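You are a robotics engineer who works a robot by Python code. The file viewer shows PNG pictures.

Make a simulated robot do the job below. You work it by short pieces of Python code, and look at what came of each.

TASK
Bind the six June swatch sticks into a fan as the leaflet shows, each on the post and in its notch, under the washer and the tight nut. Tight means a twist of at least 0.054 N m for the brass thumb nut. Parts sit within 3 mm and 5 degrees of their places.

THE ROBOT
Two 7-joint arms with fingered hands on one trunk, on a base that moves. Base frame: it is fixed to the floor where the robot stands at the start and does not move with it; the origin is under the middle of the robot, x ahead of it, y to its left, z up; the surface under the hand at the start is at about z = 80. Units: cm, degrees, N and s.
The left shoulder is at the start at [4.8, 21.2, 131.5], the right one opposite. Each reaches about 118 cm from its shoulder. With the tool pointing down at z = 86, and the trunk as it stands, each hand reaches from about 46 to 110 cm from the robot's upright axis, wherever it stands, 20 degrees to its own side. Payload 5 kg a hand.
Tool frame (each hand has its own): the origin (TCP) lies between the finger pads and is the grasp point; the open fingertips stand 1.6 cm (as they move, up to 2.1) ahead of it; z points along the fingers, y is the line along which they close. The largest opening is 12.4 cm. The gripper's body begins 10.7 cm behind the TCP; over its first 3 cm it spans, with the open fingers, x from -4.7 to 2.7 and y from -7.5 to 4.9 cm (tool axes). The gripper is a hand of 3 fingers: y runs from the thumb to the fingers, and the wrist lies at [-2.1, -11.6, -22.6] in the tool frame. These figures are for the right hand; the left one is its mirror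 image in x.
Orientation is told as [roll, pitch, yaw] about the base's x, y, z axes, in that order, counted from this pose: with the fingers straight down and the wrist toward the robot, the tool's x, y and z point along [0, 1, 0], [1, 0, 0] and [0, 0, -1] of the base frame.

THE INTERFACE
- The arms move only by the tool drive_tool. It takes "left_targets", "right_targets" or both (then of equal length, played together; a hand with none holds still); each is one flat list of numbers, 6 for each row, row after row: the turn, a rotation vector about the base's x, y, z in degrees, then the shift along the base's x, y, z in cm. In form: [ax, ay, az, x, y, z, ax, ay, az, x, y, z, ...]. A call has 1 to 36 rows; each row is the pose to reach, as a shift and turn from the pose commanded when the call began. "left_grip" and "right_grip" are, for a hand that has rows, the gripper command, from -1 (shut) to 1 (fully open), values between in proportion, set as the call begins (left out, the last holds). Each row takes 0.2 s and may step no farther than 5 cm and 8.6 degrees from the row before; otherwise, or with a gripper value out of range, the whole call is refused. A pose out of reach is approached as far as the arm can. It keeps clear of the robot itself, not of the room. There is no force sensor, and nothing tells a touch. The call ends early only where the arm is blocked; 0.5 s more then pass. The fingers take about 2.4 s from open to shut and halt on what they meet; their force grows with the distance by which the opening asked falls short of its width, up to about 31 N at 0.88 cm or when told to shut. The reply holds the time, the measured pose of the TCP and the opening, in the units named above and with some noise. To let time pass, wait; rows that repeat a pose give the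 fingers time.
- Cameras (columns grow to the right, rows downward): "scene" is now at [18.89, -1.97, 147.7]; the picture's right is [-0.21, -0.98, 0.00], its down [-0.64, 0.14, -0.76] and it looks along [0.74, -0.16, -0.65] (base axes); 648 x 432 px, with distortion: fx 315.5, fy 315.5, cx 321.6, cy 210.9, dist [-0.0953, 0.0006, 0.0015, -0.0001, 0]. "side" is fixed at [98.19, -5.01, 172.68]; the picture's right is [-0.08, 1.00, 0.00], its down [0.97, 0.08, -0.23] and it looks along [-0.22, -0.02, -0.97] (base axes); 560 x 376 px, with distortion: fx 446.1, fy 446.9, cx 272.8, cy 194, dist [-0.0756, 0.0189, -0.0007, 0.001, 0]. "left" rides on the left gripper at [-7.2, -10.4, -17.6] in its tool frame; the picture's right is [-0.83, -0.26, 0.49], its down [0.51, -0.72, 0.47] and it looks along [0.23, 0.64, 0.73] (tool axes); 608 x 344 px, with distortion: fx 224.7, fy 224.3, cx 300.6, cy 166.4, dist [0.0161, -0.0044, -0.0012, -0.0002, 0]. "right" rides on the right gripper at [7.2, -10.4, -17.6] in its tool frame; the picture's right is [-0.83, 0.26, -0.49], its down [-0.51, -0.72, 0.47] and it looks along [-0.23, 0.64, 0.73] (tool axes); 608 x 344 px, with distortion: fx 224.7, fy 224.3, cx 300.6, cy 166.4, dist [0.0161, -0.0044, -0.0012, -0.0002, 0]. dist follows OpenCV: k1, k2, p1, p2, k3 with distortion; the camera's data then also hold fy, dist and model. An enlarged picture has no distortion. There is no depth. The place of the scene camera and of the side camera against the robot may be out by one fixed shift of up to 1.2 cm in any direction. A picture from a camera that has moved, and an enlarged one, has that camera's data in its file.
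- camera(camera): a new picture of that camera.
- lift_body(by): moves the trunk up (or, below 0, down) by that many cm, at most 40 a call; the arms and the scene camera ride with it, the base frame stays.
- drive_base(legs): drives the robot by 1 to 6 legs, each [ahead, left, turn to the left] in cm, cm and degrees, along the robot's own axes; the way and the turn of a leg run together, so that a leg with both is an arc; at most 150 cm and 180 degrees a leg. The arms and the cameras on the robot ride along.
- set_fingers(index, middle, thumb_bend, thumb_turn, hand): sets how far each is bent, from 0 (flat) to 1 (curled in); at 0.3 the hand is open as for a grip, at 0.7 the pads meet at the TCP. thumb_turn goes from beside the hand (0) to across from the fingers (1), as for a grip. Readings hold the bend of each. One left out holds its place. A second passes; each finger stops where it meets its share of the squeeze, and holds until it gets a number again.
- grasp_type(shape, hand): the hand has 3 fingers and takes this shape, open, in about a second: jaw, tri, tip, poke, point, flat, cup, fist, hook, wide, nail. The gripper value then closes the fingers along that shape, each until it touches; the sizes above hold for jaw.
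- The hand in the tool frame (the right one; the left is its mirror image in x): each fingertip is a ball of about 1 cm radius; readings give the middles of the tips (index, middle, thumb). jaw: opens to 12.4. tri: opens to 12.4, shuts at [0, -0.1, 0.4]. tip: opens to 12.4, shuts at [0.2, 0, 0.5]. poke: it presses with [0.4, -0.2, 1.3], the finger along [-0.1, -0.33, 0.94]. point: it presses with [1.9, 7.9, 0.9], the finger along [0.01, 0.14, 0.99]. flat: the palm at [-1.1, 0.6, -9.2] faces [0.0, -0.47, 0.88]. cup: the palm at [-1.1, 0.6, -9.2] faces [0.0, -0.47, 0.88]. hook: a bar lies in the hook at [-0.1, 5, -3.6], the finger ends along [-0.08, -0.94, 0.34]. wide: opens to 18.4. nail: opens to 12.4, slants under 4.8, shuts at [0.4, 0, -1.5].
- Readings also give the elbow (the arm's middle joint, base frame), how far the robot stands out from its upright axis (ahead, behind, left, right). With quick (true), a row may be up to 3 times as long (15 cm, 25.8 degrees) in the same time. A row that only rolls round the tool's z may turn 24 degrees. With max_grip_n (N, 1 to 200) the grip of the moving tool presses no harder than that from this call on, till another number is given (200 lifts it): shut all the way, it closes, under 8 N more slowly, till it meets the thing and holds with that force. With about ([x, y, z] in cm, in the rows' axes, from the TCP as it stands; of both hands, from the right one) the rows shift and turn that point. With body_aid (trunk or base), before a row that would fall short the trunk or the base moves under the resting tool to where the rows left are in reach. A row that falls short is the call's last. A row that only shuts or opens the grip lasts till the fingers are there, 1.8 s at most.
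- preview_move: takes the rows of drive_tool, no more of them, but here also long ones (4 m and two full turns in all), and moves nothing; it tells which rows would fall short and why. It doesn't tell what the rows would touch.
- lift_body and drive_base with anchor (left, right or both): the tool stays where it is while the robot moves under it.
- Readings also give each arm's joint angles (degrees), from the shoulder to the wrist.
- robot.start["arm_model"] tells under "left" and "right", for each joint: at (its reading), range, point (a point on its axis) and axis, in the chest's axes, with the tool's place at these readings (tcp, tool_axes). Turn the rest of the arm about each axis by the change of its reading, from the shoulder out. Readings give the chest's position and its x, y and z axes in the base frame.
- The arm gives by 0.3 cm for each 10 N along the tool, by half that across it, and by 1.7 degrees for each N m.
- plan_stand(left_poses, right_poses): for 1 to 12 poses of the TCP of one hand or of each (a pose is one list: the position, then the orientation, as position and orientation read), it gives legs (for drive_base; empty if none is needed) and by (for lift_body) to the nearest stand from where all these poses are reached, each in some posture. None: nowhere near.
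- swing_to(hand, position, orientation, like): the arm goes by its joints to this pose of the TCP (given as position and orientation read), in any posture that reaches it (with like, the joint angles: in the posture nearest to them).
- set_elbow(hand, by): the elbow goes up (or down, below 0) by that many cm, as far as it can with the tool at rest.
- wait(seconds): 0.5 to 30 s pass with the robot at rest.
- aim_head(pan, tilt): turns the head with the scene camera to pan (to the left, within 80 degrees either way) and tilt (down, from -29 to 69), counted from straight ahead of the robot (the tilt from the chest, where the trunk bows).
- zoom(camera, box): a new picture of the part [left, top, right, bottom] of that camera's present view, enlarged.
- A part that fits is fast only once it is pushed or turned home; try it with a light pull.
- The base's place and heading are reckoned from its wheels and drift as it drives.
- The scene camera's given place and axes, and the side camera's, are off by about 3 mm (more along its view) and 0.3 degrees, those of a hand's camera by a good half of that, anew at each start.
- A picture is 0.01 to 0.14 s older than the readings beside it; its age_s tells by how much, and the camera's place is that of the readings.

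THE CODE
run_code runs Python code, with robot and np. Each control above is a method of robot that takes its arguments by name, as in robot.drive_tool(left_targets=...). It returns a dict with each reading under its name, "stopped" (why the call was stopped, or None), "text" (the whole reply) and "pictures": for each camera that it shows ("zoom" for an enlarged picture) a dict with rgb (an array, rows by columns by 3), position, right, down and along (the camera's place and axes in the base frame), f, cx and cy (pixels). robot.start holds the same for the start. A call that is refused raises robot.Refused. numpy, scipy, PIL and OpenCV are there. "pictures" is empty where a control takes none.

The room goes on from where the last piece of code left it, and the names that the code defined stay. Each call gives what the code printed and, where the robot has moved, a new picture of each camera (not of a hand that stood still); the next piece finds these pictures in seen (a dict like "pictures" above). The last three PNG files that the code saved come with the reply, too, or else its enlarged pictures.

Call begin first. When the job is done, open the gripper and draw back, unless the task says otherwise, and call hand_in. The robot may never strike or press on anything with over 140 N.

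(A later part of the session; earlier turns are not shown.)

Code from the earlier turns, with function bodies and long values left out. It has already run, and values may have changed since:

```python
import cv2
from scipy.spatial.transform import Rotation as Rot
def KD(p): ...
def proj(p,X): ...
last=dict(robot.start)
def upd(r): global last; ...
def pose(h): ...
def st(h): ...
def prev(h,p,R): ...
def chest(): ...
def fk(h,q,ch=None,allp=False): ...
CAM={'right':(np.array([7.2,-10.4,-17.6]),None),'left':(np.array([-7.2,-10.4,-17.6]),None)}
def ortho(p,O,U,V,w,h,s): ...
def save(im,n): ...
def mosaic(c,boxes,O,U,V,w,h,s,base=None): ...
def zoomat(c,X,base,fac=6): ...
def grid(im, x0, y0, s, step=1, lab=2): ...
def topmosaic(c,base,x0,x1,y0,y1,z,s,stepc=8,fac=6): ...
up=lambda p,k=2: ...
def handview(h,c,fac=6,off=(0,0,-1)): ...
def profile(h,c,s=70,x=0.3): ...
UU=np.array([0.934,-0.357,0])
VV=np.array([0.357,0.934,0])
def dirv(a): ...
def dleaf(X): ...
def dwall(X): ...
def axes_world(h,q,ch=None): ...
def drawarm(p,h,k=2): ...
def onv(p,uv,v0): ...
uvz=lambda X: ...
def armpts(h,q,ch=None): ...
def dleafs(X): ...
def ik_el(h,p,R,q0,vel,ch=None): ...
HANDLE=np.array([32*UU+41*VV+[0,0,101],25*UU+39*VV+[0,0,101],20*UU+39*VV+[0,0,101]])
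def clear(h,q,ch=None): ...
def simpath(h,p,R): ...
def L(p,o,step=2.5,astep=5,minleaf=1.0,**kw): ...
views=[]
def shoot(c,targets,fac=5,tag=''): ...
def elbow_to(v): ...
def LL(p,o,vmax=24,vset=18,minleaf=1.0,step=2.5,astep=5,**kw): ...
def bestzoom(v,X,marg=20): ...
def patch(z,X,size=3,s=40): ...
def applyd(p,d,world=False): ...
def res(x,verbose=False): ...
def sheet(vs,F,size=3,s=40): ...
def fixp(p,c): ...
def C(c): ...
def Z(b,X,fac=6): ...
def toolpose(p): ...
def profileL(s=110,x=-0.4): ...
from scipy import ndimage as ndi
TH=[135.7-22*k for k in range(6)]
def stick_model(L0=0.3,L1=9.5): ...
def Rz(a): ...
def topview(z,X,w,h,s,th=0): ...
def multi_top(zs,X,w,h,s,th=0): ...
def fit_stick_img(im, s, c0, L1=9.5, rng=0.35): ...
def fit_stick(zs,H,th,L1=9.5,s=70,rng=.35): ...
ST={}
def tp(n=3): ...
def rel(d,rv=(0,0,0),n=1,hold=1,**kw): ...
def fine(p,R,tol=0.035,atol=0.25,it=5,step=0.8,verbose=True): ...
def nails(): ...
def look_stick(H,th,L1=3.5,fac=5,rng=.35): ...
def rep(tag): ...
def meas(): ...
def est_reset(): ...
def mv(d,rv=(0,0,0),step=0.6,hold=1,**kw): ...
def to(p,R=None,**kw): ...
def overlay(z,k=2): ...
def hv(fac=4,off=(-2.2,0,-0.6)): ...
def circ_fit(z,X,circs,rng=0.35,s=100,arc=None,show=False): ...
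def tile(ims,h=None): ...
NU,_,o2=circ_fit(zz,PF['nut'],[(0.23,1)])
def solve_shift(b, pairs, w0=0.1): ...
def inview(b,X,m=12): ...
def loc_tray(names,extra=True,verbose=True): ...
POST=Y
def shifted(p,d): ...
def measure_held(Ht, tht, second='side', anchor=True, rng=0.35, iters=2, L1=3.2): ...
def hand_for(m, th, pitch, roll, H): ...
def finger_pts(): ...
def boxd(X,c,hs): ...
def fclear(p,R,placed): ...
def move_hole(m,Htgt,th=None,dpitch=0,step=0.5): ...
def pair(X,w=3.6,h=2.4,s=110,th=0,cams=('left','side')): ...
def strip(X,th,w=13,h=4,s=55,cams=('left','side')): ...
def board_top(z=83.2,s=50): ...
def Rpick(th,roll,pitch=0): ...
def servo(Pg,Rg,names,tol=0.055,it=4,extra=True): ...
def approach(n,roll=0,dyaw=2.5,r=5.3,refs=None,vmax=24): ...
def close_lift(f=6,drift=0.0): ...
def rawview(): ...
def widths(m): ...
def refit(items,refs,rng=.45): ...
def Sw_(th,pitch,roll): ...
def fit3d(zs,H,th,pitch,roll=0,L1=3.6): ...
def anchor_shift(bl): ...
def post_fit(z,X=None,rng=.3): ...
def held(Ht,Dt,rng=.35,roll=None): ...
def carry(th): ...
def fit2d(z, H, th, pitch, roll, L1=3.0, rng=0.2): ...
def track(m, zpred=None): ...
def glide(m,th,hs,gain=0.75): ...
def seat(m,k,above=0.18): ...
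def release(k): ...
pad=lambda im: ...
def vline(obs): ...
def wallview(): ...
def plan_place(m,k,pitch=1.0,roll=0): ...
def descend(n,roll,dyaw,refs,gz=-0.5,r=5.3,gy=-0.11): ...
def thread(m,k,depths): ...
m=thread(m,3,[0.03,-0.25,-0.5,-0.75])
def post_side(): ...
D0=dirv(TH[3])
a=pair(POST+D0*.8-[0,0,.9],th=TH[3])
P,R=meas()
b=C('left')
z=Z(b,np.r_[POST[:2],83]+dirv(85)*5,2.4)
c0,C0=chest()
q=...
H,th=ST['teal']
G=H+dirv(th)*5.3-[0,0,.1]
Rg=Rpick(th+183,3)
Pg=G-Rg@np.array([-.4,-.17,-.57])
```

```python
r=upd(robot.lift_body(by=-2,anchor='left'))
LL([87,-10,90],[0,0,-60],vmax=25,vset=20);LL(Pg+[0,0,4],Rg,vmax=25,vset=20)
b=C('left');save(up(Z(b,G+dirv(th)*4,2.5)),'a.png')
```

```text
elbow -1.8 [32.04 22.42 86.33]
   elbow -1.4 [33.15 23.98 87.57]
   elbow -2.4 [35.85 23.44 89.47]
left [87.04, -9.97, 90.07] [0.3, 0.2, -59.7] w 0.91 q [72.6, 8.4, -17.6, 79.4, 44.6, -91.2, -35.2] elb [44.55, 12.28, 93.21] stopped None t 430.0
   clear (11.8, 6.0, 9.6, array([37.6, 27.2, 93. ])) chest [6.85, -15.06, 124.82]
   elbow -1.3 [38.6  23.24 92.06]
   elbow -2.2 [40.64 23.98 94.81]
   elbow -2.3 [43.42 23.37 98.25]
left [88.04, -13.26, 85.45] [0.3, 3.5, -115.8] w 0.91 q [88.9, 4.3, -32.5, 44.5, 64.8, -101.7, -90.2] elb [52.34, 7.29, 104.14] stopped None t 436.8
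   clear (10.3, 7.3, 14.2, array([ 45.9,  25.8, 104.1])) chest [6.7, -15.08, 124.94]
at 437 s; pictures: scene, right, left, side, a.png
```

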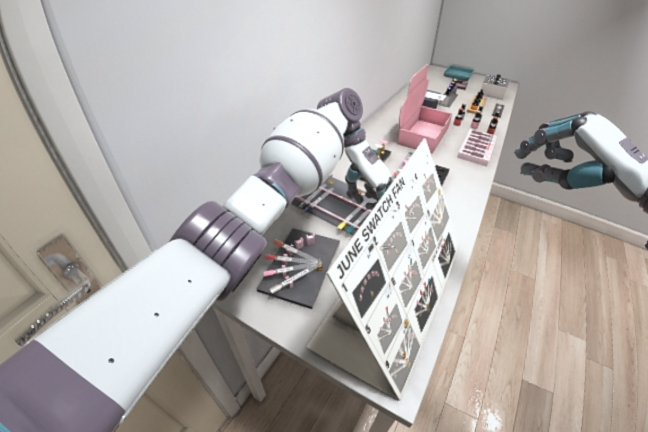

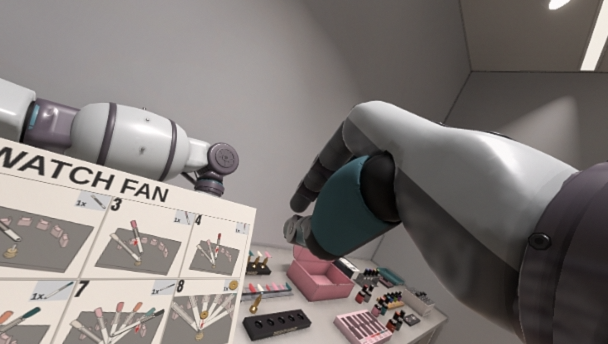

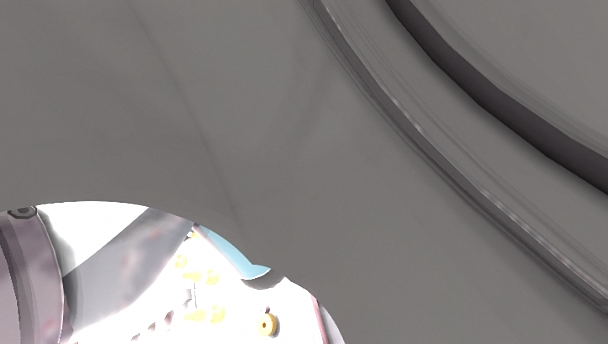

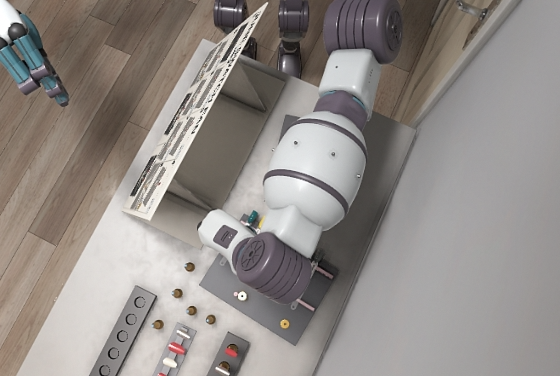

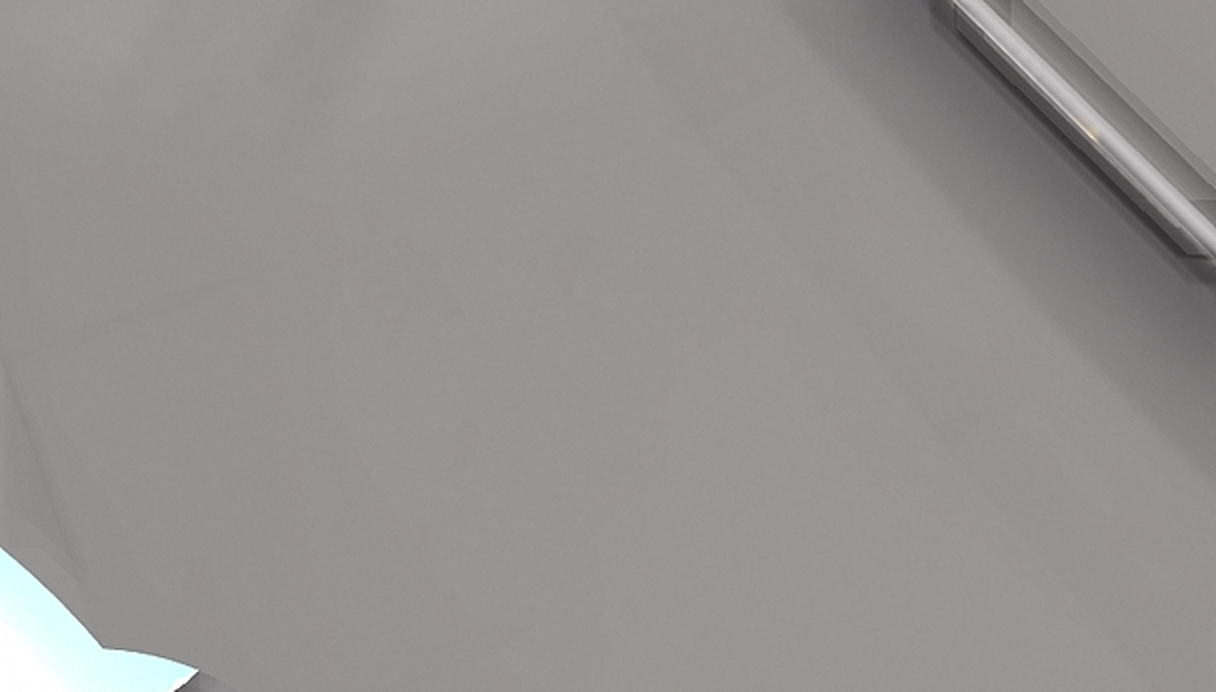

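```python
LL([87,-11,89],[0,0,-85],vmax=27,vset=22)
def camgap(q,ch=None):
    P,R,pts=fk('left',q,ch,True);ax=axes_world('left',q,ch);w=pts[5];f=ax[4]*np.sign(ax[4]@(pts[3]-w));c=P+R@CAM['left'][0]-w;d=c@f;r=np.linalg.norm(c-d*f)
    D=np.linspace(7,24,60);Rr=np.interp(D,[7,9,11.5,16,21,24],[4.5,6,7.2,7.8,7.3,6]);dist=np.hypot(D-d,Rr-r).min()
    return round(float(dist if r>np.interp(d,D,Rr,left=0) else -dist),1)
print('now',last['left_joint angles'],camgap(last['left_joint angles']),'before',camgap([88.9,4.3,-32.5,44.5,64.8,-101.7,-90.2]))
cur=chest()
CH={'now':cur,'mid+4':(c0+UU*4,C0),'high+8':(np.array([0.55,-15.1,137.4])+UU*8,np.array([[0.9871,0,-0.1598],[0,1,0],[0.1598,0,0.9871]]).T),'high+13':(np.array([0.55,-15.1,137.4])+UU*13,np.array([[0.9871,0,-0.1598],[0,1,0],[0.1598,0,0.9871]]).T)}
for n,ch in CH.items():
  for pitch in (0,8):
    for vel in (18,26):
        Rg=Rpick(th+183,3,pitch);q,e=ik_el('left',G-Rg@np.array([-.4,-.1,-.55]),Rg,np.array([84,0,-20,35,50,-100,-100.]),vel,ch);print(n,pitch,vel,q.round(),round(e,2),clear('left',q,ch),camgap(q,ch))
```

```text
elbow -3.5 [43.81 24.29 98.76]
left [86.99, -10.88, 89.0] [0.0, 0.3, -84.9] w 0.91 q [78.2, 7.5, -19.6, 67.1, 55.8, -97.4, -59.1] elb [47.81, 11.07, 97.0] stopped None t 440.5
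   clear (14.4, 4.9, 9.5, array([40.7, 27.4, 96.6])) chest [6.85, -15.09, 124.76]
now [78.2, 7.5, -19.6, 67.1, 55.8, -97.4, -59.1] -1.5 before -2.8
now 0 18 [  85.   -7.   -1.   41.   31. -108. -101.] 0.0 (4.5, 8.8, 19.6, array([ 47.2,  18. , 101.4])) -1.9
now 0 26 [ 89.   5. -37.  41.  69. -97. -92.] 0.0 (10.6, 7.1, 14.0, array([ 45.9,  26. , 103.6])) -2.0
now 8 18 [  79.   -6.   -2.   52.   34. -106. -103.] 0.0 (7.6, 8.6, 18.4, array([44.7, 18. , 97.2])) -1.6
now 8 26 [ 82.   5. -28.  52.  61. -97. -94.] 0.0 (12.7, 7.1, 11.5, array([43.1, 26. , 98.9])) -1.8
mid+4 0 18 [  73.   -5.   -4.   37.   32. -102. -105.] 0.0 (2.8, 8.8, 20.5, array([ 47.2,  18. , 106.9])) -0.8
mid+4 0 26 [ 79.   7. -47.  37.  76. -90. -97.] 0.0 (10.7, 7.0, 16.4, array([ 46.2,  26. , 110. ])) -0.4
mid+4 8 18 [  67.   -4.   -5.   49.   36. -100. -106.] 0.0 (6.2, 8.6, 17.7, array([ 44.1,  18. , 102.5])) -0.5
mid+4 8 26 [ 71.   8. -33.  49.  64. -90. -98.] 0.0 (11.8, 7.1, 11.6, array([ 42.7,  26. , 104.7])) -0.4
high+8 0 18 [  65.   -4.   -7.   28.   35.  -95. -109.] 0.0 (4.3, 8.8, 23.2, array([ 48. ,  18. , 112.9])) 0.6
high+8 0 26 [  76.    8.  -83.   28.  111.  -78. -104.] 0.0 (12.7, 6.8, 22.8, array([ 48.3,  25.5, 118.9])) 2.2
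high+8 8 18 [  57.   -2.   -7.   43.   39.  -95. -110.] 0.0 (5.5, 8.6, 18.7, array([ 44.2,  18. , 107.5])) 0.6
high+8 8 26 [  62.   10.  -42.   43.   73.  -83. -102.] 0.0 (12.2, 6.9, 14.5, array([ 43.1,  26. , 110.6])) 1.2
high+13 0 18 [  53.   -1.   -8.   50.   38. -103. -104.] 0.0 (3.0, 8.8, 20.1, array([ 47.2,  18. , 105.2])) -1.2
high+13 0 26 [ 58.  10. -37.  50.  67. -93. -95.] 0.0 (10.3, 7.2, 15.3, array([ 46.,  26., 108.])) -1.0
high+13 8 18 [  48.    0.   -8.   59.   40. -100. -106.] 0.0 (6.3, 8.6, 17.7, array([ 44.1,  18. , 102.2])) -0.6
high+13 8 26 [ 52.  11. -30.  59.  63. -90. -98.] 0.0 (11.8, 7.1, 11.6, array([ 42.7,  26. , 104.6])) -0.4
at 440 s; pictures: scene, left, side
```

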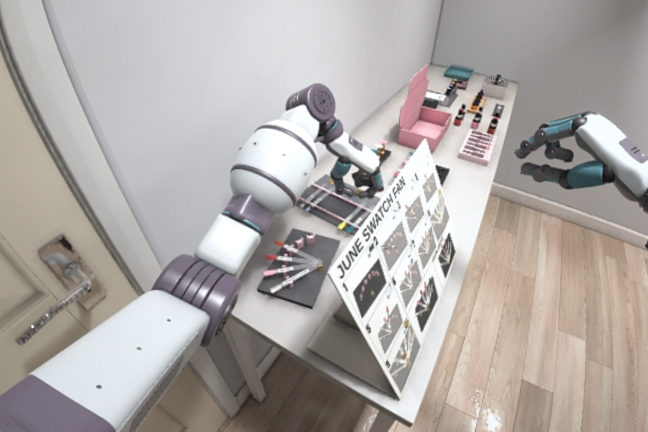

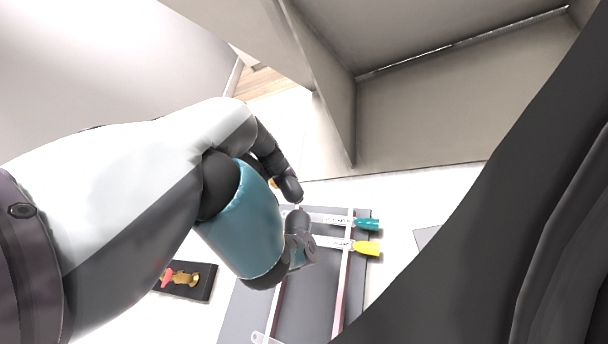

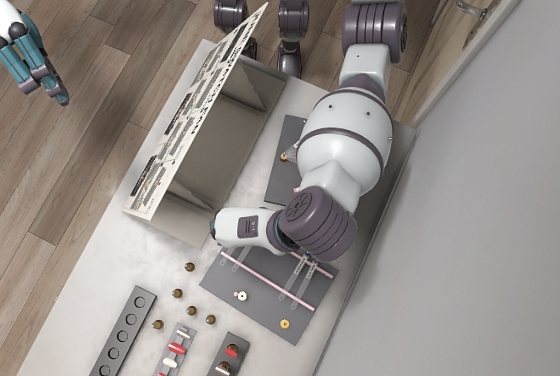

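```python
LL([90,-8,91],[0,0,-30],vmax=26,vset=21)
if np.array(last['left_elbow'])@VV>23: elbow_to(20)
r=upd(robot.drive_base(legs=[[9.3,-3.6,0]],anchor='left'));st('left');print(r['stopped'],last['robot x, y, heading'],clear('left',last['left_joint angles']))
r=upd(robot.lift_body(by=12,anchor='left'));st('left');print(r['stopped'],last['chest position'],last['trunk travel left (down, up)'],clear('left',last['left_joint angles']))
LL([91,-4,90],[0,0,15])
ds=[]
for i in range(3):
    rel([0,0,0.3*(-1)**i]);b=C('left');ds.append(loc_tray(['harb','lemon','teal'])[0]-toolpose(b)[0])
print(np.mean(ds,0))
```

```text
elbow -1.3 [41.67 24.21 95.63]
   elbow -2.1 [39.52 24.49 93.96]
   elbow -2.2 [38.64 24.08 91.88]
left [90.01, -8.3, 91.1] [0.5, 0.6, -29.8] w 0.91 q [73.0, 11.9, -23.8, 83.4, 31.6, -84.6, -3.9] elb [44.87, 14.25, 93.62] stopped None t 447.2
   clear (8.2, 6.6, 7.6, array([36.6, 29.5, 93.6])) chest [6.8, -15.15, 124.96]
   elbow -2.5 [37.93 23.3  91.26]
left [90.11, -7.98, 90.96] [0.5, 0.5, -29.8] w 0.91 q [60.8, 7.4, -10.8, 101.0, 24.2, -96.4, -10.4] elb [47.53, 8.05, 86.45] stopped None t 451.1
None [10.97, -18.63, 0.0] (8.4, 8.5, 13.9, array([41.2, 24.4, 86.4]))
left [90.1, -7.96, 90.85] [0.4, 0.6, -29.8] w 0.91 q [41.6, 7.3, -12.7, 84.7, 23.8, -79.2, -15.7] elb [40.31, 7.78, 98.49] stopped None t 453.6
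None [10.22, -18.58, 137.35] [-55.5, 0.9] (8.5, 9.5, 10.3, array([34.9, 21.8, 98.6]))
   elbow -2.0 [34.07 20.71 98.07]
   elbow -1.6 [33.62 21.07 97.79]
left [91.11, -4.08, 90.09] [0.0, 0.2, 15.0] w 0.91 q [40.6, 9.0, -20.0, 86.2, -1.4, -82.3, 32.9] elb [39.79, 8.95, 98.75] stopped None t 460.0
   clear (6.2, 12.1, 9.5, array([34. , 22.4, 98.4])) chest [10.07, -18.66, 137.34]
  shift [-0.14  0.13  0.09] [0.082, 0.035, 0.043, 0.009] [0.02 0.01 0.04]
  shift [-0.04  0.11  0.09] [0.011, 0.007, 0.018] [0.03 0.01 0.06]
  shift [-0.17  0.1  -0.05] [0.078, 0.033, 0.044, 0.008] [0.02 0.01 0.04]
[-0.12  0.11  0.05]
at 462 s; pictures: scene, right, left, side, loc.png
```

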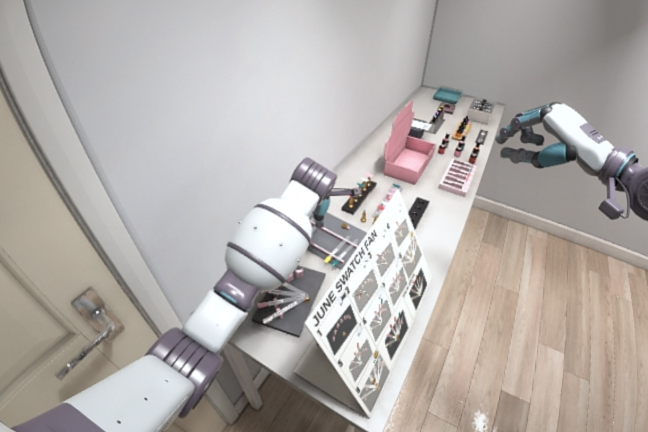

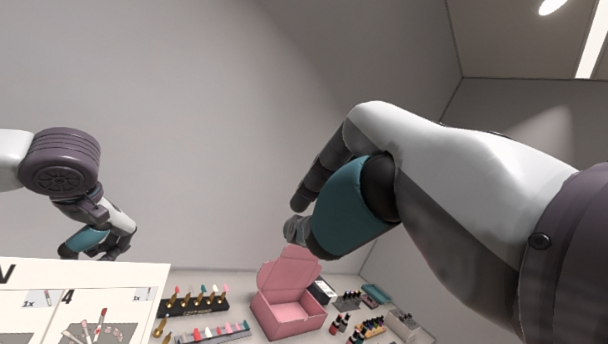

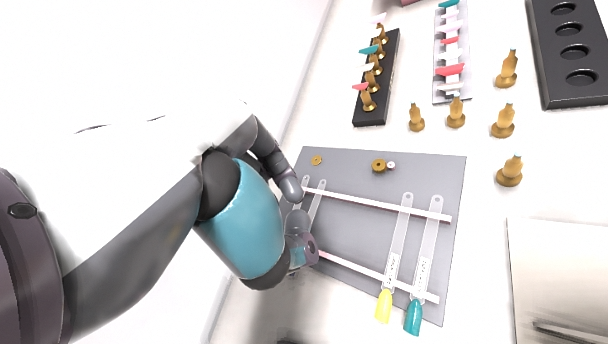

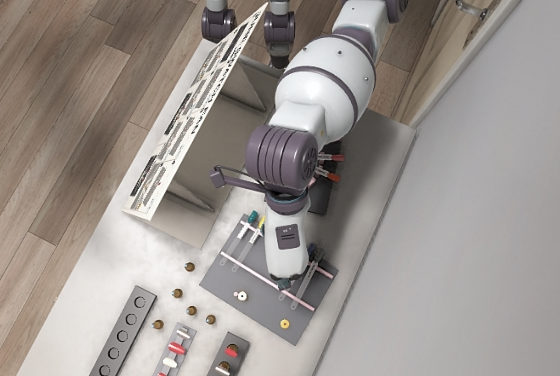

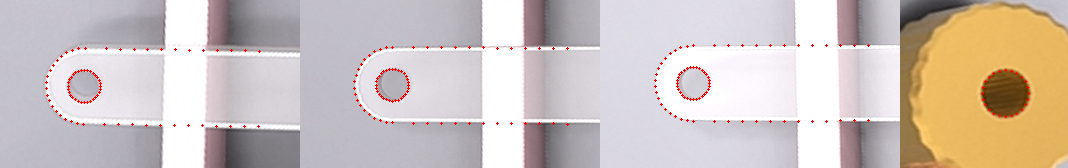

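```python
def clear(h,q,ch=None):
    X,pts=armpts(h,q,ch);dh=min(np.linalg.norm(X-c,axis=1).min() for c in HANDLE)-2
    u=X@UU;dt=np.hypot(np.maximum(46.5-u,0),np.maximum(X[:,2]-np.where(u>54,86,80.3),0)).min()
    return round(float(dleafs(X).min()),1),round(float((44.2-X@VV).min()),1),round(float(min(dh,dt)),1),uvz(pts[3]).round(1)
H,th=ST['teal'];G=H+dirv(th)*5.4-[0,0,.1];Rg=Rpick(th+183,3);Pg=G-Rg@np.array([-.4,-.17,-.58])
LL([88,-11,89],[0,0,-60],vmax=27,vset=22);print(camgap(last['left_joint angles']))
LL([88,-12.5,87],[0,0,-85],vmax=30,vset=26);print(camgap(last['left_joint angles']))
for vel in (26,29,31):
    q,e=ik_el('left',Pg+[0,0,2],Rg,np.array([70,8,-60,35,90,-80,-100.]),vel);print(vel,q.round(),round(e,2),clear('left',q),camgap(q))
```

```text
elbow -2.8 [33.19 22.67 98.12]
left [87.96, -11.05, 88.92] [-0.5, -0.2, -60.5] w 0.91 q [46.0, 13.8, -22.6, 76.4, 49.7, -78.5, -40.4] elb [42.62, 12.63, 101.86] stopped None t 467.5
   clear (11.5, 6.7, 5.3, array([ 35.5,  27.1, 101.7])) chest [10.04, -18.6, 137.41]
3.4
left [88.18, -12.55, 87.21] [0.0, 0.0, -85.0] w 0.91 q [52.7, 11.9, -26.6, 63.0, 60.7, -85.0, -66.0] elb [46.69, 10.78, 105.6] stopped None t 469.3
   clear (13.7, 6.2, 9.2, array([ 39.9,  26.9, 105.3])) chest [10.04, -18.61, 137.42]
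-0.3
26 [ 64.   9. -43.  43.  73. -90. -96.] 0.0 (11.5, 7.7, 12.2, array([ 46.1,  26. , 111.7])) -0.5
29 [ 69.  13. -62.  43.  90. -83. -95.] 0.0 (13.7, 6.3, 12.2, array([ 46.5,  29. , 114.9])) 0.5
31 [ 76.  15. -83.  43. 109. -76. -97.] 0.0 (14.3, 4.4, 12.2, array([ 47.6,  30.9, 119.1])) 1.9
at 469 s; pictures: scene, left, side
```

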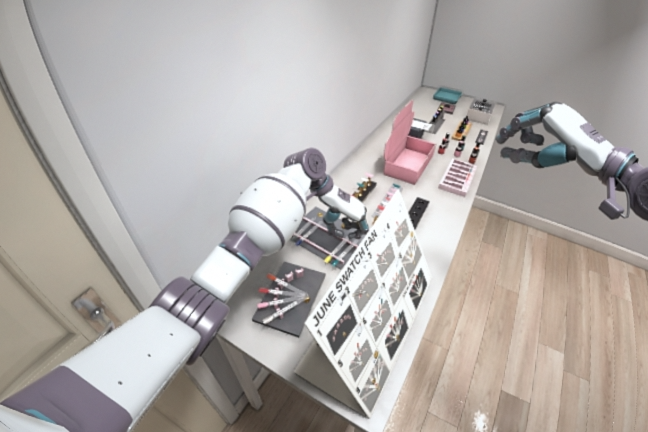

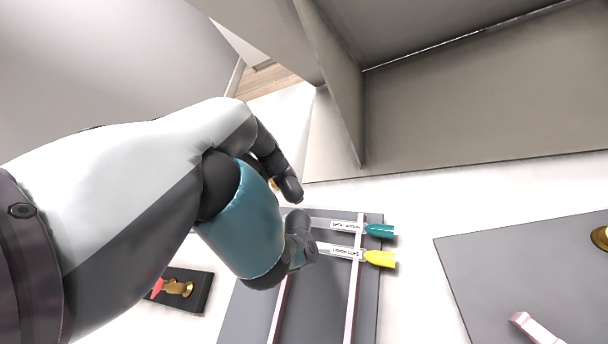

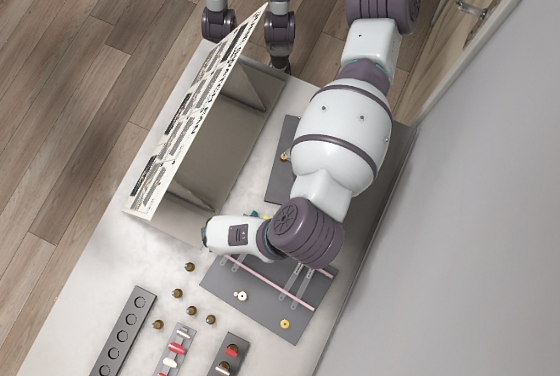

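```python
LL(Pg+[0,0,3],Rg,vmax=31,vset=28)
elbow_to(28);print(camgap(last['left_joint angles']),clear('left',last['left_joint angles']))
REF={}
def mkref(n,X,size=1.8,src=None):
    z=src or fixp(bestzoom(views[0],X),'side');REF[n]=(np.array(X,float),size,patch(z,X,size,70))
def gm(im):
    g=cv2.GaussianBlur(im.astype(np.float32).mean(2),(0,0),2.0);return np.sqrt(np.hypot(cv2.Sobel(g,5,1,0),cv2.Sobel(g,5,0,1)))
def match(b,n,rng=.4):
    X,size,t=REF[n];im=patch(Z(b,X,6),X,size+2*rng,70);r=cv2.matchTemplate(gm(im),gm(t),cv2.TM_CCOEFF_NORMED);r=cv2.resize(r,None,fx=4,fy=4,interpolation=cv2.INTER_CUBIC)
    j,i=np.unravel_index(r.argmax(),r.shape);c=(r.shape[0]-1)/2;return X+[(i-c)/280,-(j-c)/280,0],float(r.max()),tile([t,im],150)
for n in('lemon','teal'):
    H_,t_=ST[n];mkref(n,H_+dirv(t_)*7.6+[0,0,0.01],1.0)
def corner_fit(b,X,a1,a2,rng=.35):
    s=100;im=patch(Z(b,X,6),X,4,s);g=cv2.GaussianBlur(im.astype(np.float32).mean(2),(0,0),1.5);offs=[]
    for a,o in((a1,a2),(a2,a1)):
        T=np.arange(0.3,1.5,.05);Wd=np.arange(-rng,rng,.005);Q=T[:,None,None]*dirv(a)[:2]+Wd[None,:,None]*dirv(o)[:2]
        pr=ndi.map_coordinates(g,[200-Q[...,1]*s,200+Q[...,0]*s],order=1).mean(0);offs.append(Wd[np.gradient(pr).argmin()]*dirv(o))
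    Y=X+offs[0]+offs[1];im=im.copy();cv2.drawMarker(im,(int(200+(Y-X)[0]*s),int(200-(Y-X)[1]*s)),(255,0,0),cv2.MARKER_CROSS,20);return Y,cv2.resize(im,(150,150))
BC3=np.array([78.72,-8.29,81.23]);BC2=np.array([80.86,4.52,81.26])
def locB(names=('lemon','teal'),verbose=True):
    b=C('left');pairs=[];ims=[]
    for n in names:
        if inview(b,REF[n][0]): Y,sc,o=match(b,n);pairs.append((REF[n][0],Y));ims.append(o)
    if inview(b,BC3): Y,o=corner_fit(b,BC3,170.7,80.7);pairs.append((BC3,Y));ims.append(o)
    if inview(b,POST): Y,sc,o=post_fit(Z(b,POST));pairs.append((POST,Y));ims.append(o)
    d,rs,sd=solve_shift(b,pairs);P,R=toolpose(b);save(tile(ims,150),'loc.png')
    if verbose: print('  shift',d,rs,sd)
    return P+d,R
P,R=locB();print(P-Pg)
```

```text
left [87.97, -13.53, 84.21] [0.1, 3.1, -115.3] w 0.91 q [61.7, 7.0, -34.1, 44.1, 64.3, -94.4, -96.7] elb [51.64, 6.48, 110.55] stopped None t 471.9
   clear (9.7, 8.4, 13.2, array([ 46. ,  24.5, 110.6])) chest [10.02, -18.59, 137.41]
   elbow 2.8 [ 46.04  27.86 113.23]
-0.3 (13.1, 6.9, 13.2, array([ 46.1,  27.9, 113.3]))
  shift [-0.16 -0.   -0.12] [0.031, 0.033, 0.1, 0.056] [0.01 0.01 0.02]
[-0.15 -0.24  2.98]
at 473 s; pictures: scene, left, side, loc.png
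```

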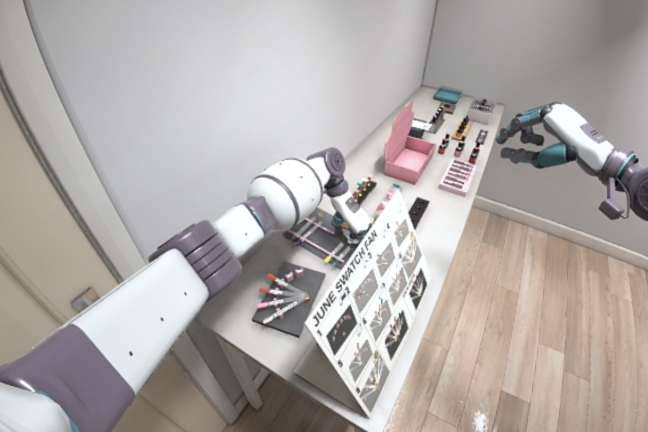

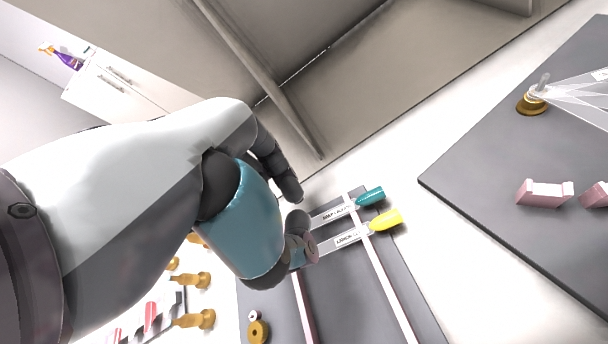

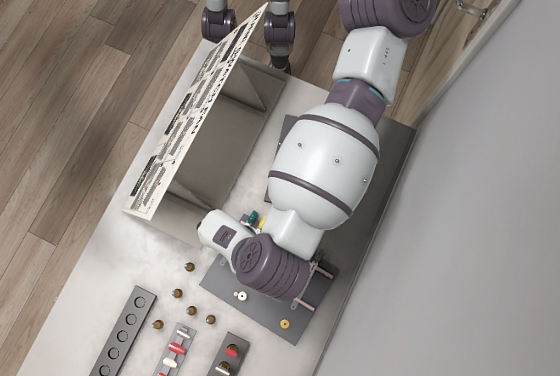

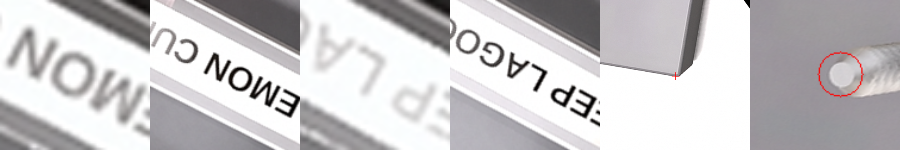

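```python
def locB(names=('lemon','teal'),verbose=True):
    b=C('left');pairs=[];ims=[]
    for n in names:
        if inview(b,REF[n][0]): Y,sc,o=match(b,n);pairs.append((REF[n][0],Y));ims.append(o)
    uv=proj(b,NU)[0]
    if 305<uv[1]<336: Y,sc,o=circ_fit(Z(b,NU,6),NU,[(0.23,1)]);pairs.append((NU,Y));ims.append(o)
    if inview(b,POST): Y,sc,o=post_fit(Z(b,POST));pairs.append((POST,Y));ims.append(o)
    d,rs,sd=solve_shift(b,pairs);P,R=toolpose(b);save(tile(ims,150),'loc.png')
    if verbose: print('  shift',d,rs,sd)
    return P+d,R
rel([0,0,0],left_grip=-0.865);rel([0,0,0]);print(last['left_width'],nails())
for h in (1.8,1.2,0.8,0.55):
    P,R=locB();d=Pg+[0,0,h]-P;rv=Rot.from_matrix(Rg@R.T).as_rotvec(degrees=True);print(h,d,rv);rel(d,rv if h>1.5 else (0,0,0),n=3,hold=2)
P,R=locB();print(R.T@(G-P),camgap(last['left_joint angles']));save(overlay(hv()),'a.png')
```

```text
0.91 (array([-0.45, -0.07, -0.58]), np.float64(1.48))
  shift [-0.19  0.02 -0.1 ] [0.021, 0.016, 0.044, 0.036] [0.01 0.01 0.02]
1.8 [ 0.2   0.19 -1.18] [ 0.01 -0.11 -0.28]
  shift [-0.23  0.09 -0.14] [0.018, 0.028, 0.088, 0.092] [0.01 0.01 0.02]
1.2 [-0.01 -0.07 -0.63] [ 0.15 -0.02  0.36]
  shift [-0.24 -0.03 -0.04] [0.018, 0.027, 0.073, 0.072] [0.01 0.01 0.02]
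0.8 [-0.02  0.03 -0.5 ] [ 0.07 -0.05  0.31]
  shift [-0.19  0.09 -0.02] [0.023, 0.02, 0.062, 0.055] [0.01 0.01 0.01]
0.55 [ 0.01  0.02 -0.14] [-0.   -0.1   0.25]
  shift [-0.24  0.02 -0.06] [0.027, 0.027, 0.09, 0.085] [0.01 0.01 0.01]
[-0.39 -0.16  0.01] 0.3
at 479 s; pictures: scene, left, side, loc.png, a.png
```

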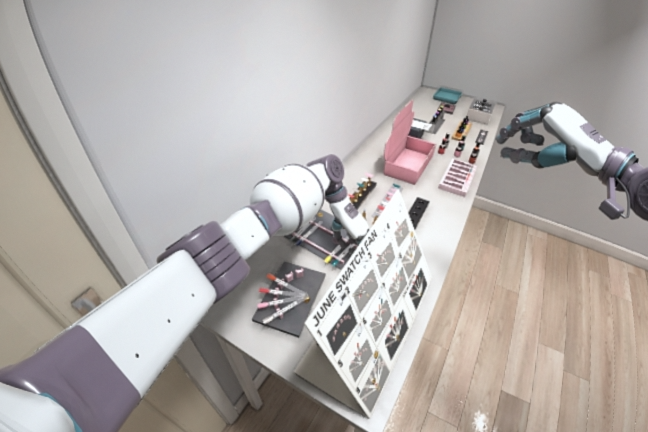

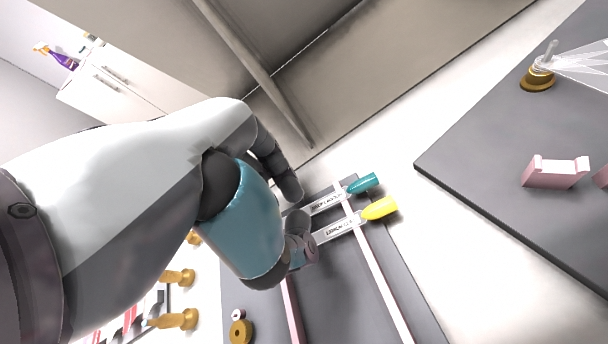

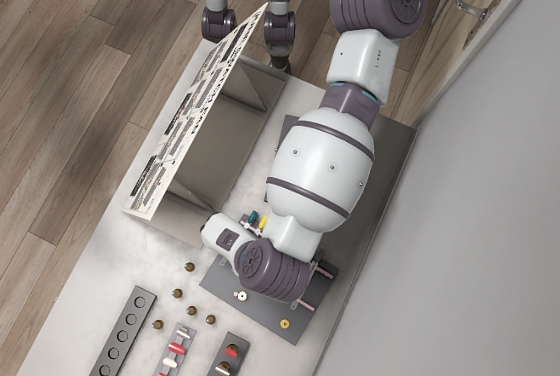

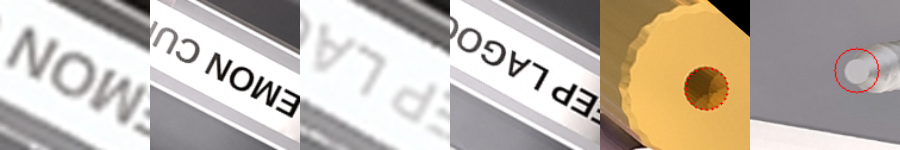

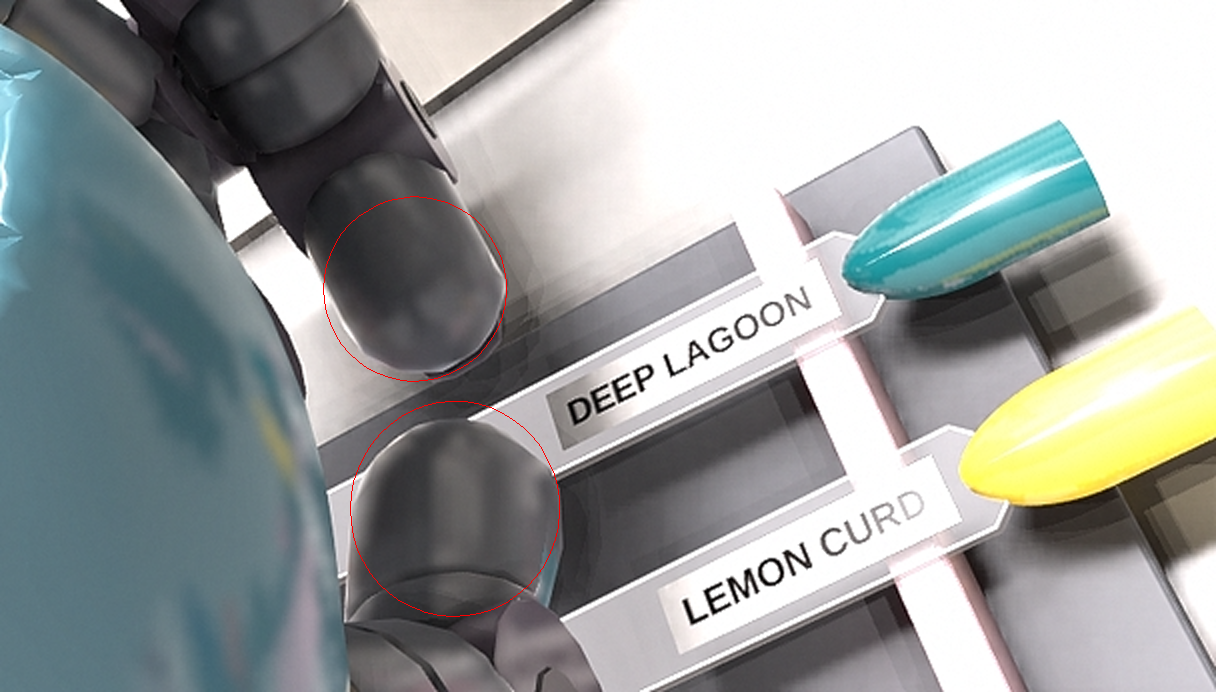

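```python
for h in (0.27,0.0):
    P,R=locB();d=Pg+[0,0,h]-P;print(h,d);rel(d,n=2,hold=2)
P,R=locB();print(R.T@(G-P),last['left_fingertips'],R.T@(G-meas()[0]-[-.15,.08,0]));save(overlay(hv()),'a.png')
```

```text
shift [-0.24  0.02 -0.06] [0.027, 0.027, 0.09, 0.085] [0.01 0.01 0.01]
0.27 [ 0.02  0.01 -0.32]
  shift [-0.25 -0.03 -0.1 ] [0.021, 0.024, 0.078, 0.071] [0.01 0.01 0.01]
0.0 [-0.08 -0.04 -0.21]
  shift [-0.23 -0.01 -0.16] [0.019, 0.024, 0.079, 0.078] [0.01 0.01 0.01]
[-0.36 -0.2  -0.6 ] [[-0.52, 1.48, -1.38], [1.29, -0.49, -5.68], [-0.37, -1.44, -1.73]] [-0.44 -0.   -0.49]
at 480 s; pictures: scene, left, side, loc.png, a.png
```

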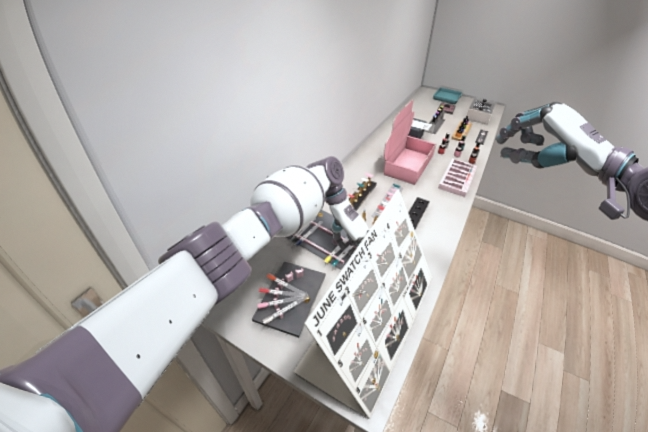

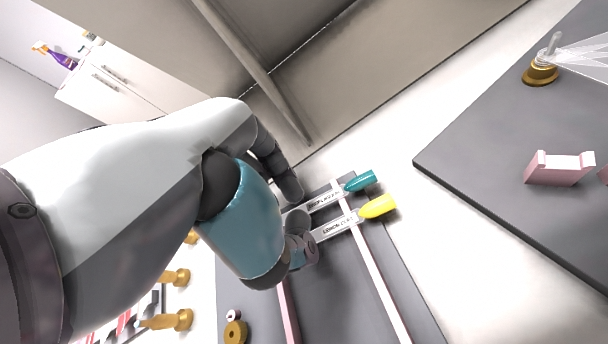

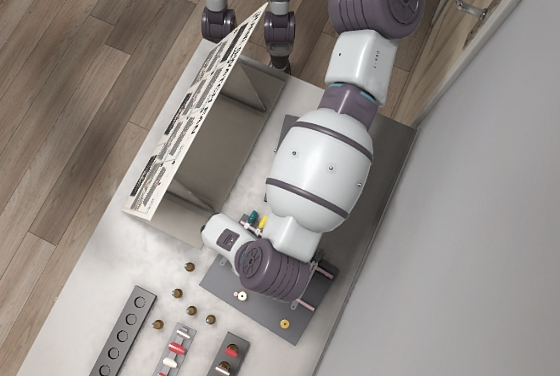

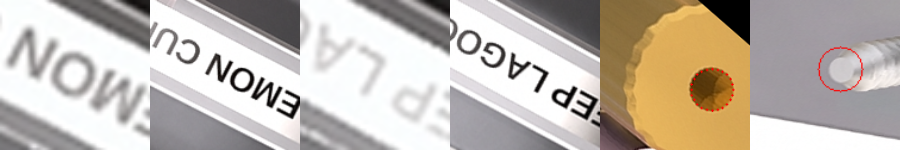

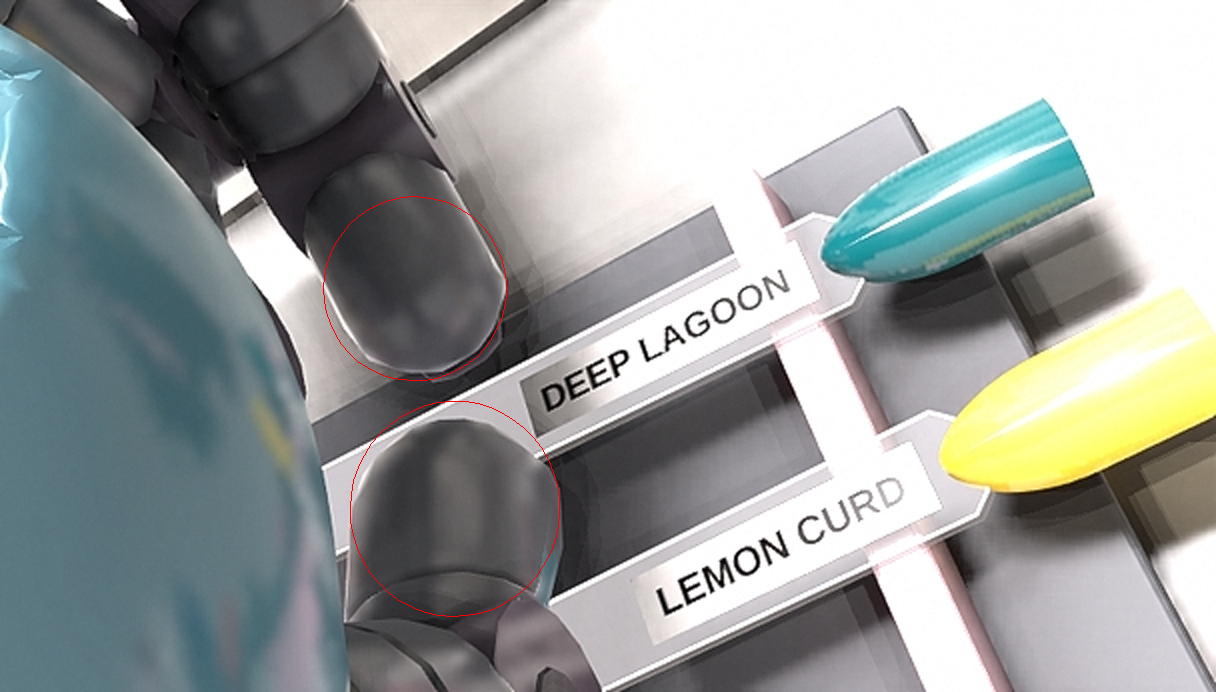

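```python
rel([0,0,-0.06],hold=2);P,R=locB();print(R.T@(G-P));close_lift(5,0.0)
```

```text
shift [-0.22 -0.02 -0.15] [0.019, 0.025, 0.077, 0.071] [0.01 0.01 0.01]
[-0.37 -0.21 -0.56]
0.34 [[-0.53, 1.11, -1.46], [1.33, -0.36, -6.82], [-0.24, -1.31, -1.63]]
0.34 [[-0.53, 1.11, -1.46], [1.33, -0.36, -6.82], [-0.24, -1.31, -1.63]]
at 485 s; pictures: scene, left, side, loc.png, a.png
```

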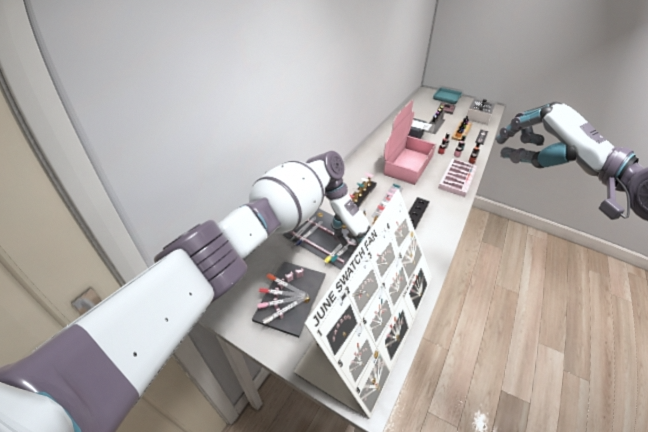

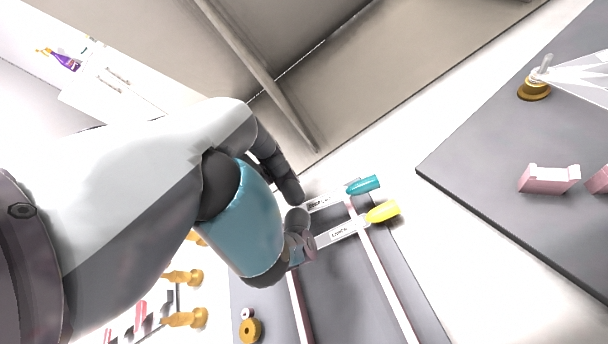

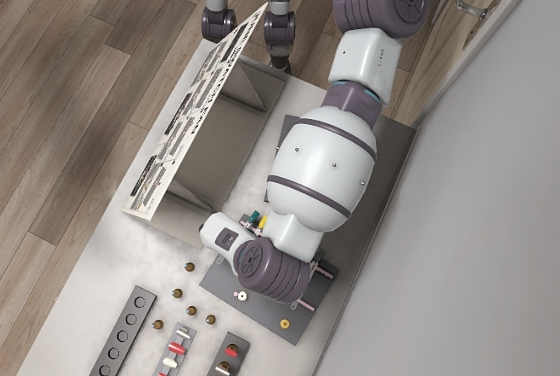

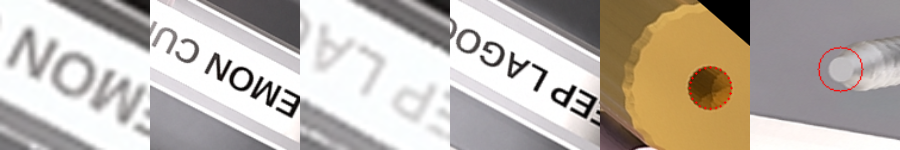

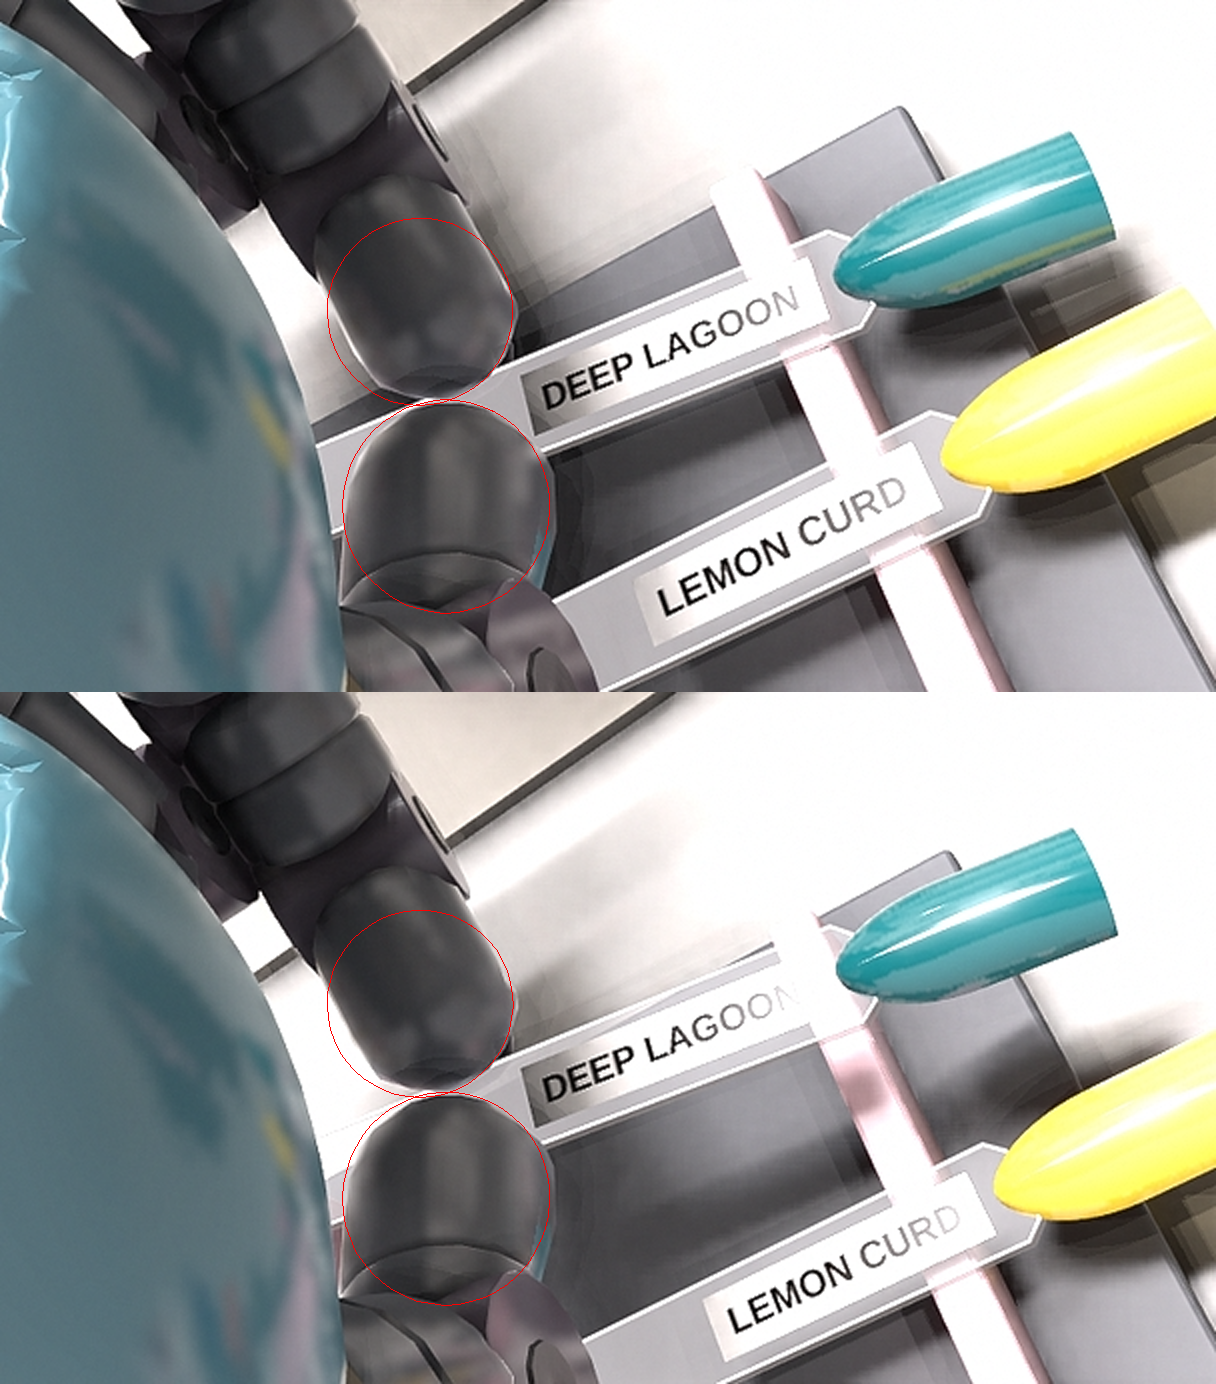

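```python
rel([0,0,0.8],n=2)
G2=G+dirv(63)*7.8;print(uvz(G2));Rg2=Rpick(th+186,4);Pg2=G2-Rg2@np.array([-.4,-.17,-.58])-[-.2,0,0]
elbow_to(24)
for h in (2.6,0.2): print(simpath('left',Pg2+[0,0,h],Rg2))
P,R=pose('left');L((P+Pg2+[0,0,2.6])/2,Rg2,step=1)
print(simpath('left',Pg2+[0,0,2.6],Rg2))
```

```text
[87.4  26.76 81.82]
   elbow -2.7 [ 46.11  24.8  110.94]
(array([11.3,  1.9, 12.9]), np.float64(0.0), array([  68.,    8.,  -34.,   31.,   65.,  -92., -104.]))
(array([10.5,  1.9, 10.5]), np.float64(0.0), array([  69.,    6.,  -35.,   25.,   65.,  -89., -108.]))
left [89.81, -9.95, 83.8] [0.1, 4.0, -112.4] w 0.34 q [63.6, 8.3, -34.3, 39.8, 64.6, -92.6, -98.1] elb [52.44, 7.48, 112.02] stopped None t 488.4
   clear (11.3, 5.5, 12.9, array([ 46.4,  25.8, 111.9])) chest [10.07, -18.58, 137.39]
(array([12.4,  1.9, 12.9]), np.float64(0.0), array([  68.,    8.,  -34.,   31.,   65.,  -92., -104.]))
at 488 s; pictures: scene, left, side
```

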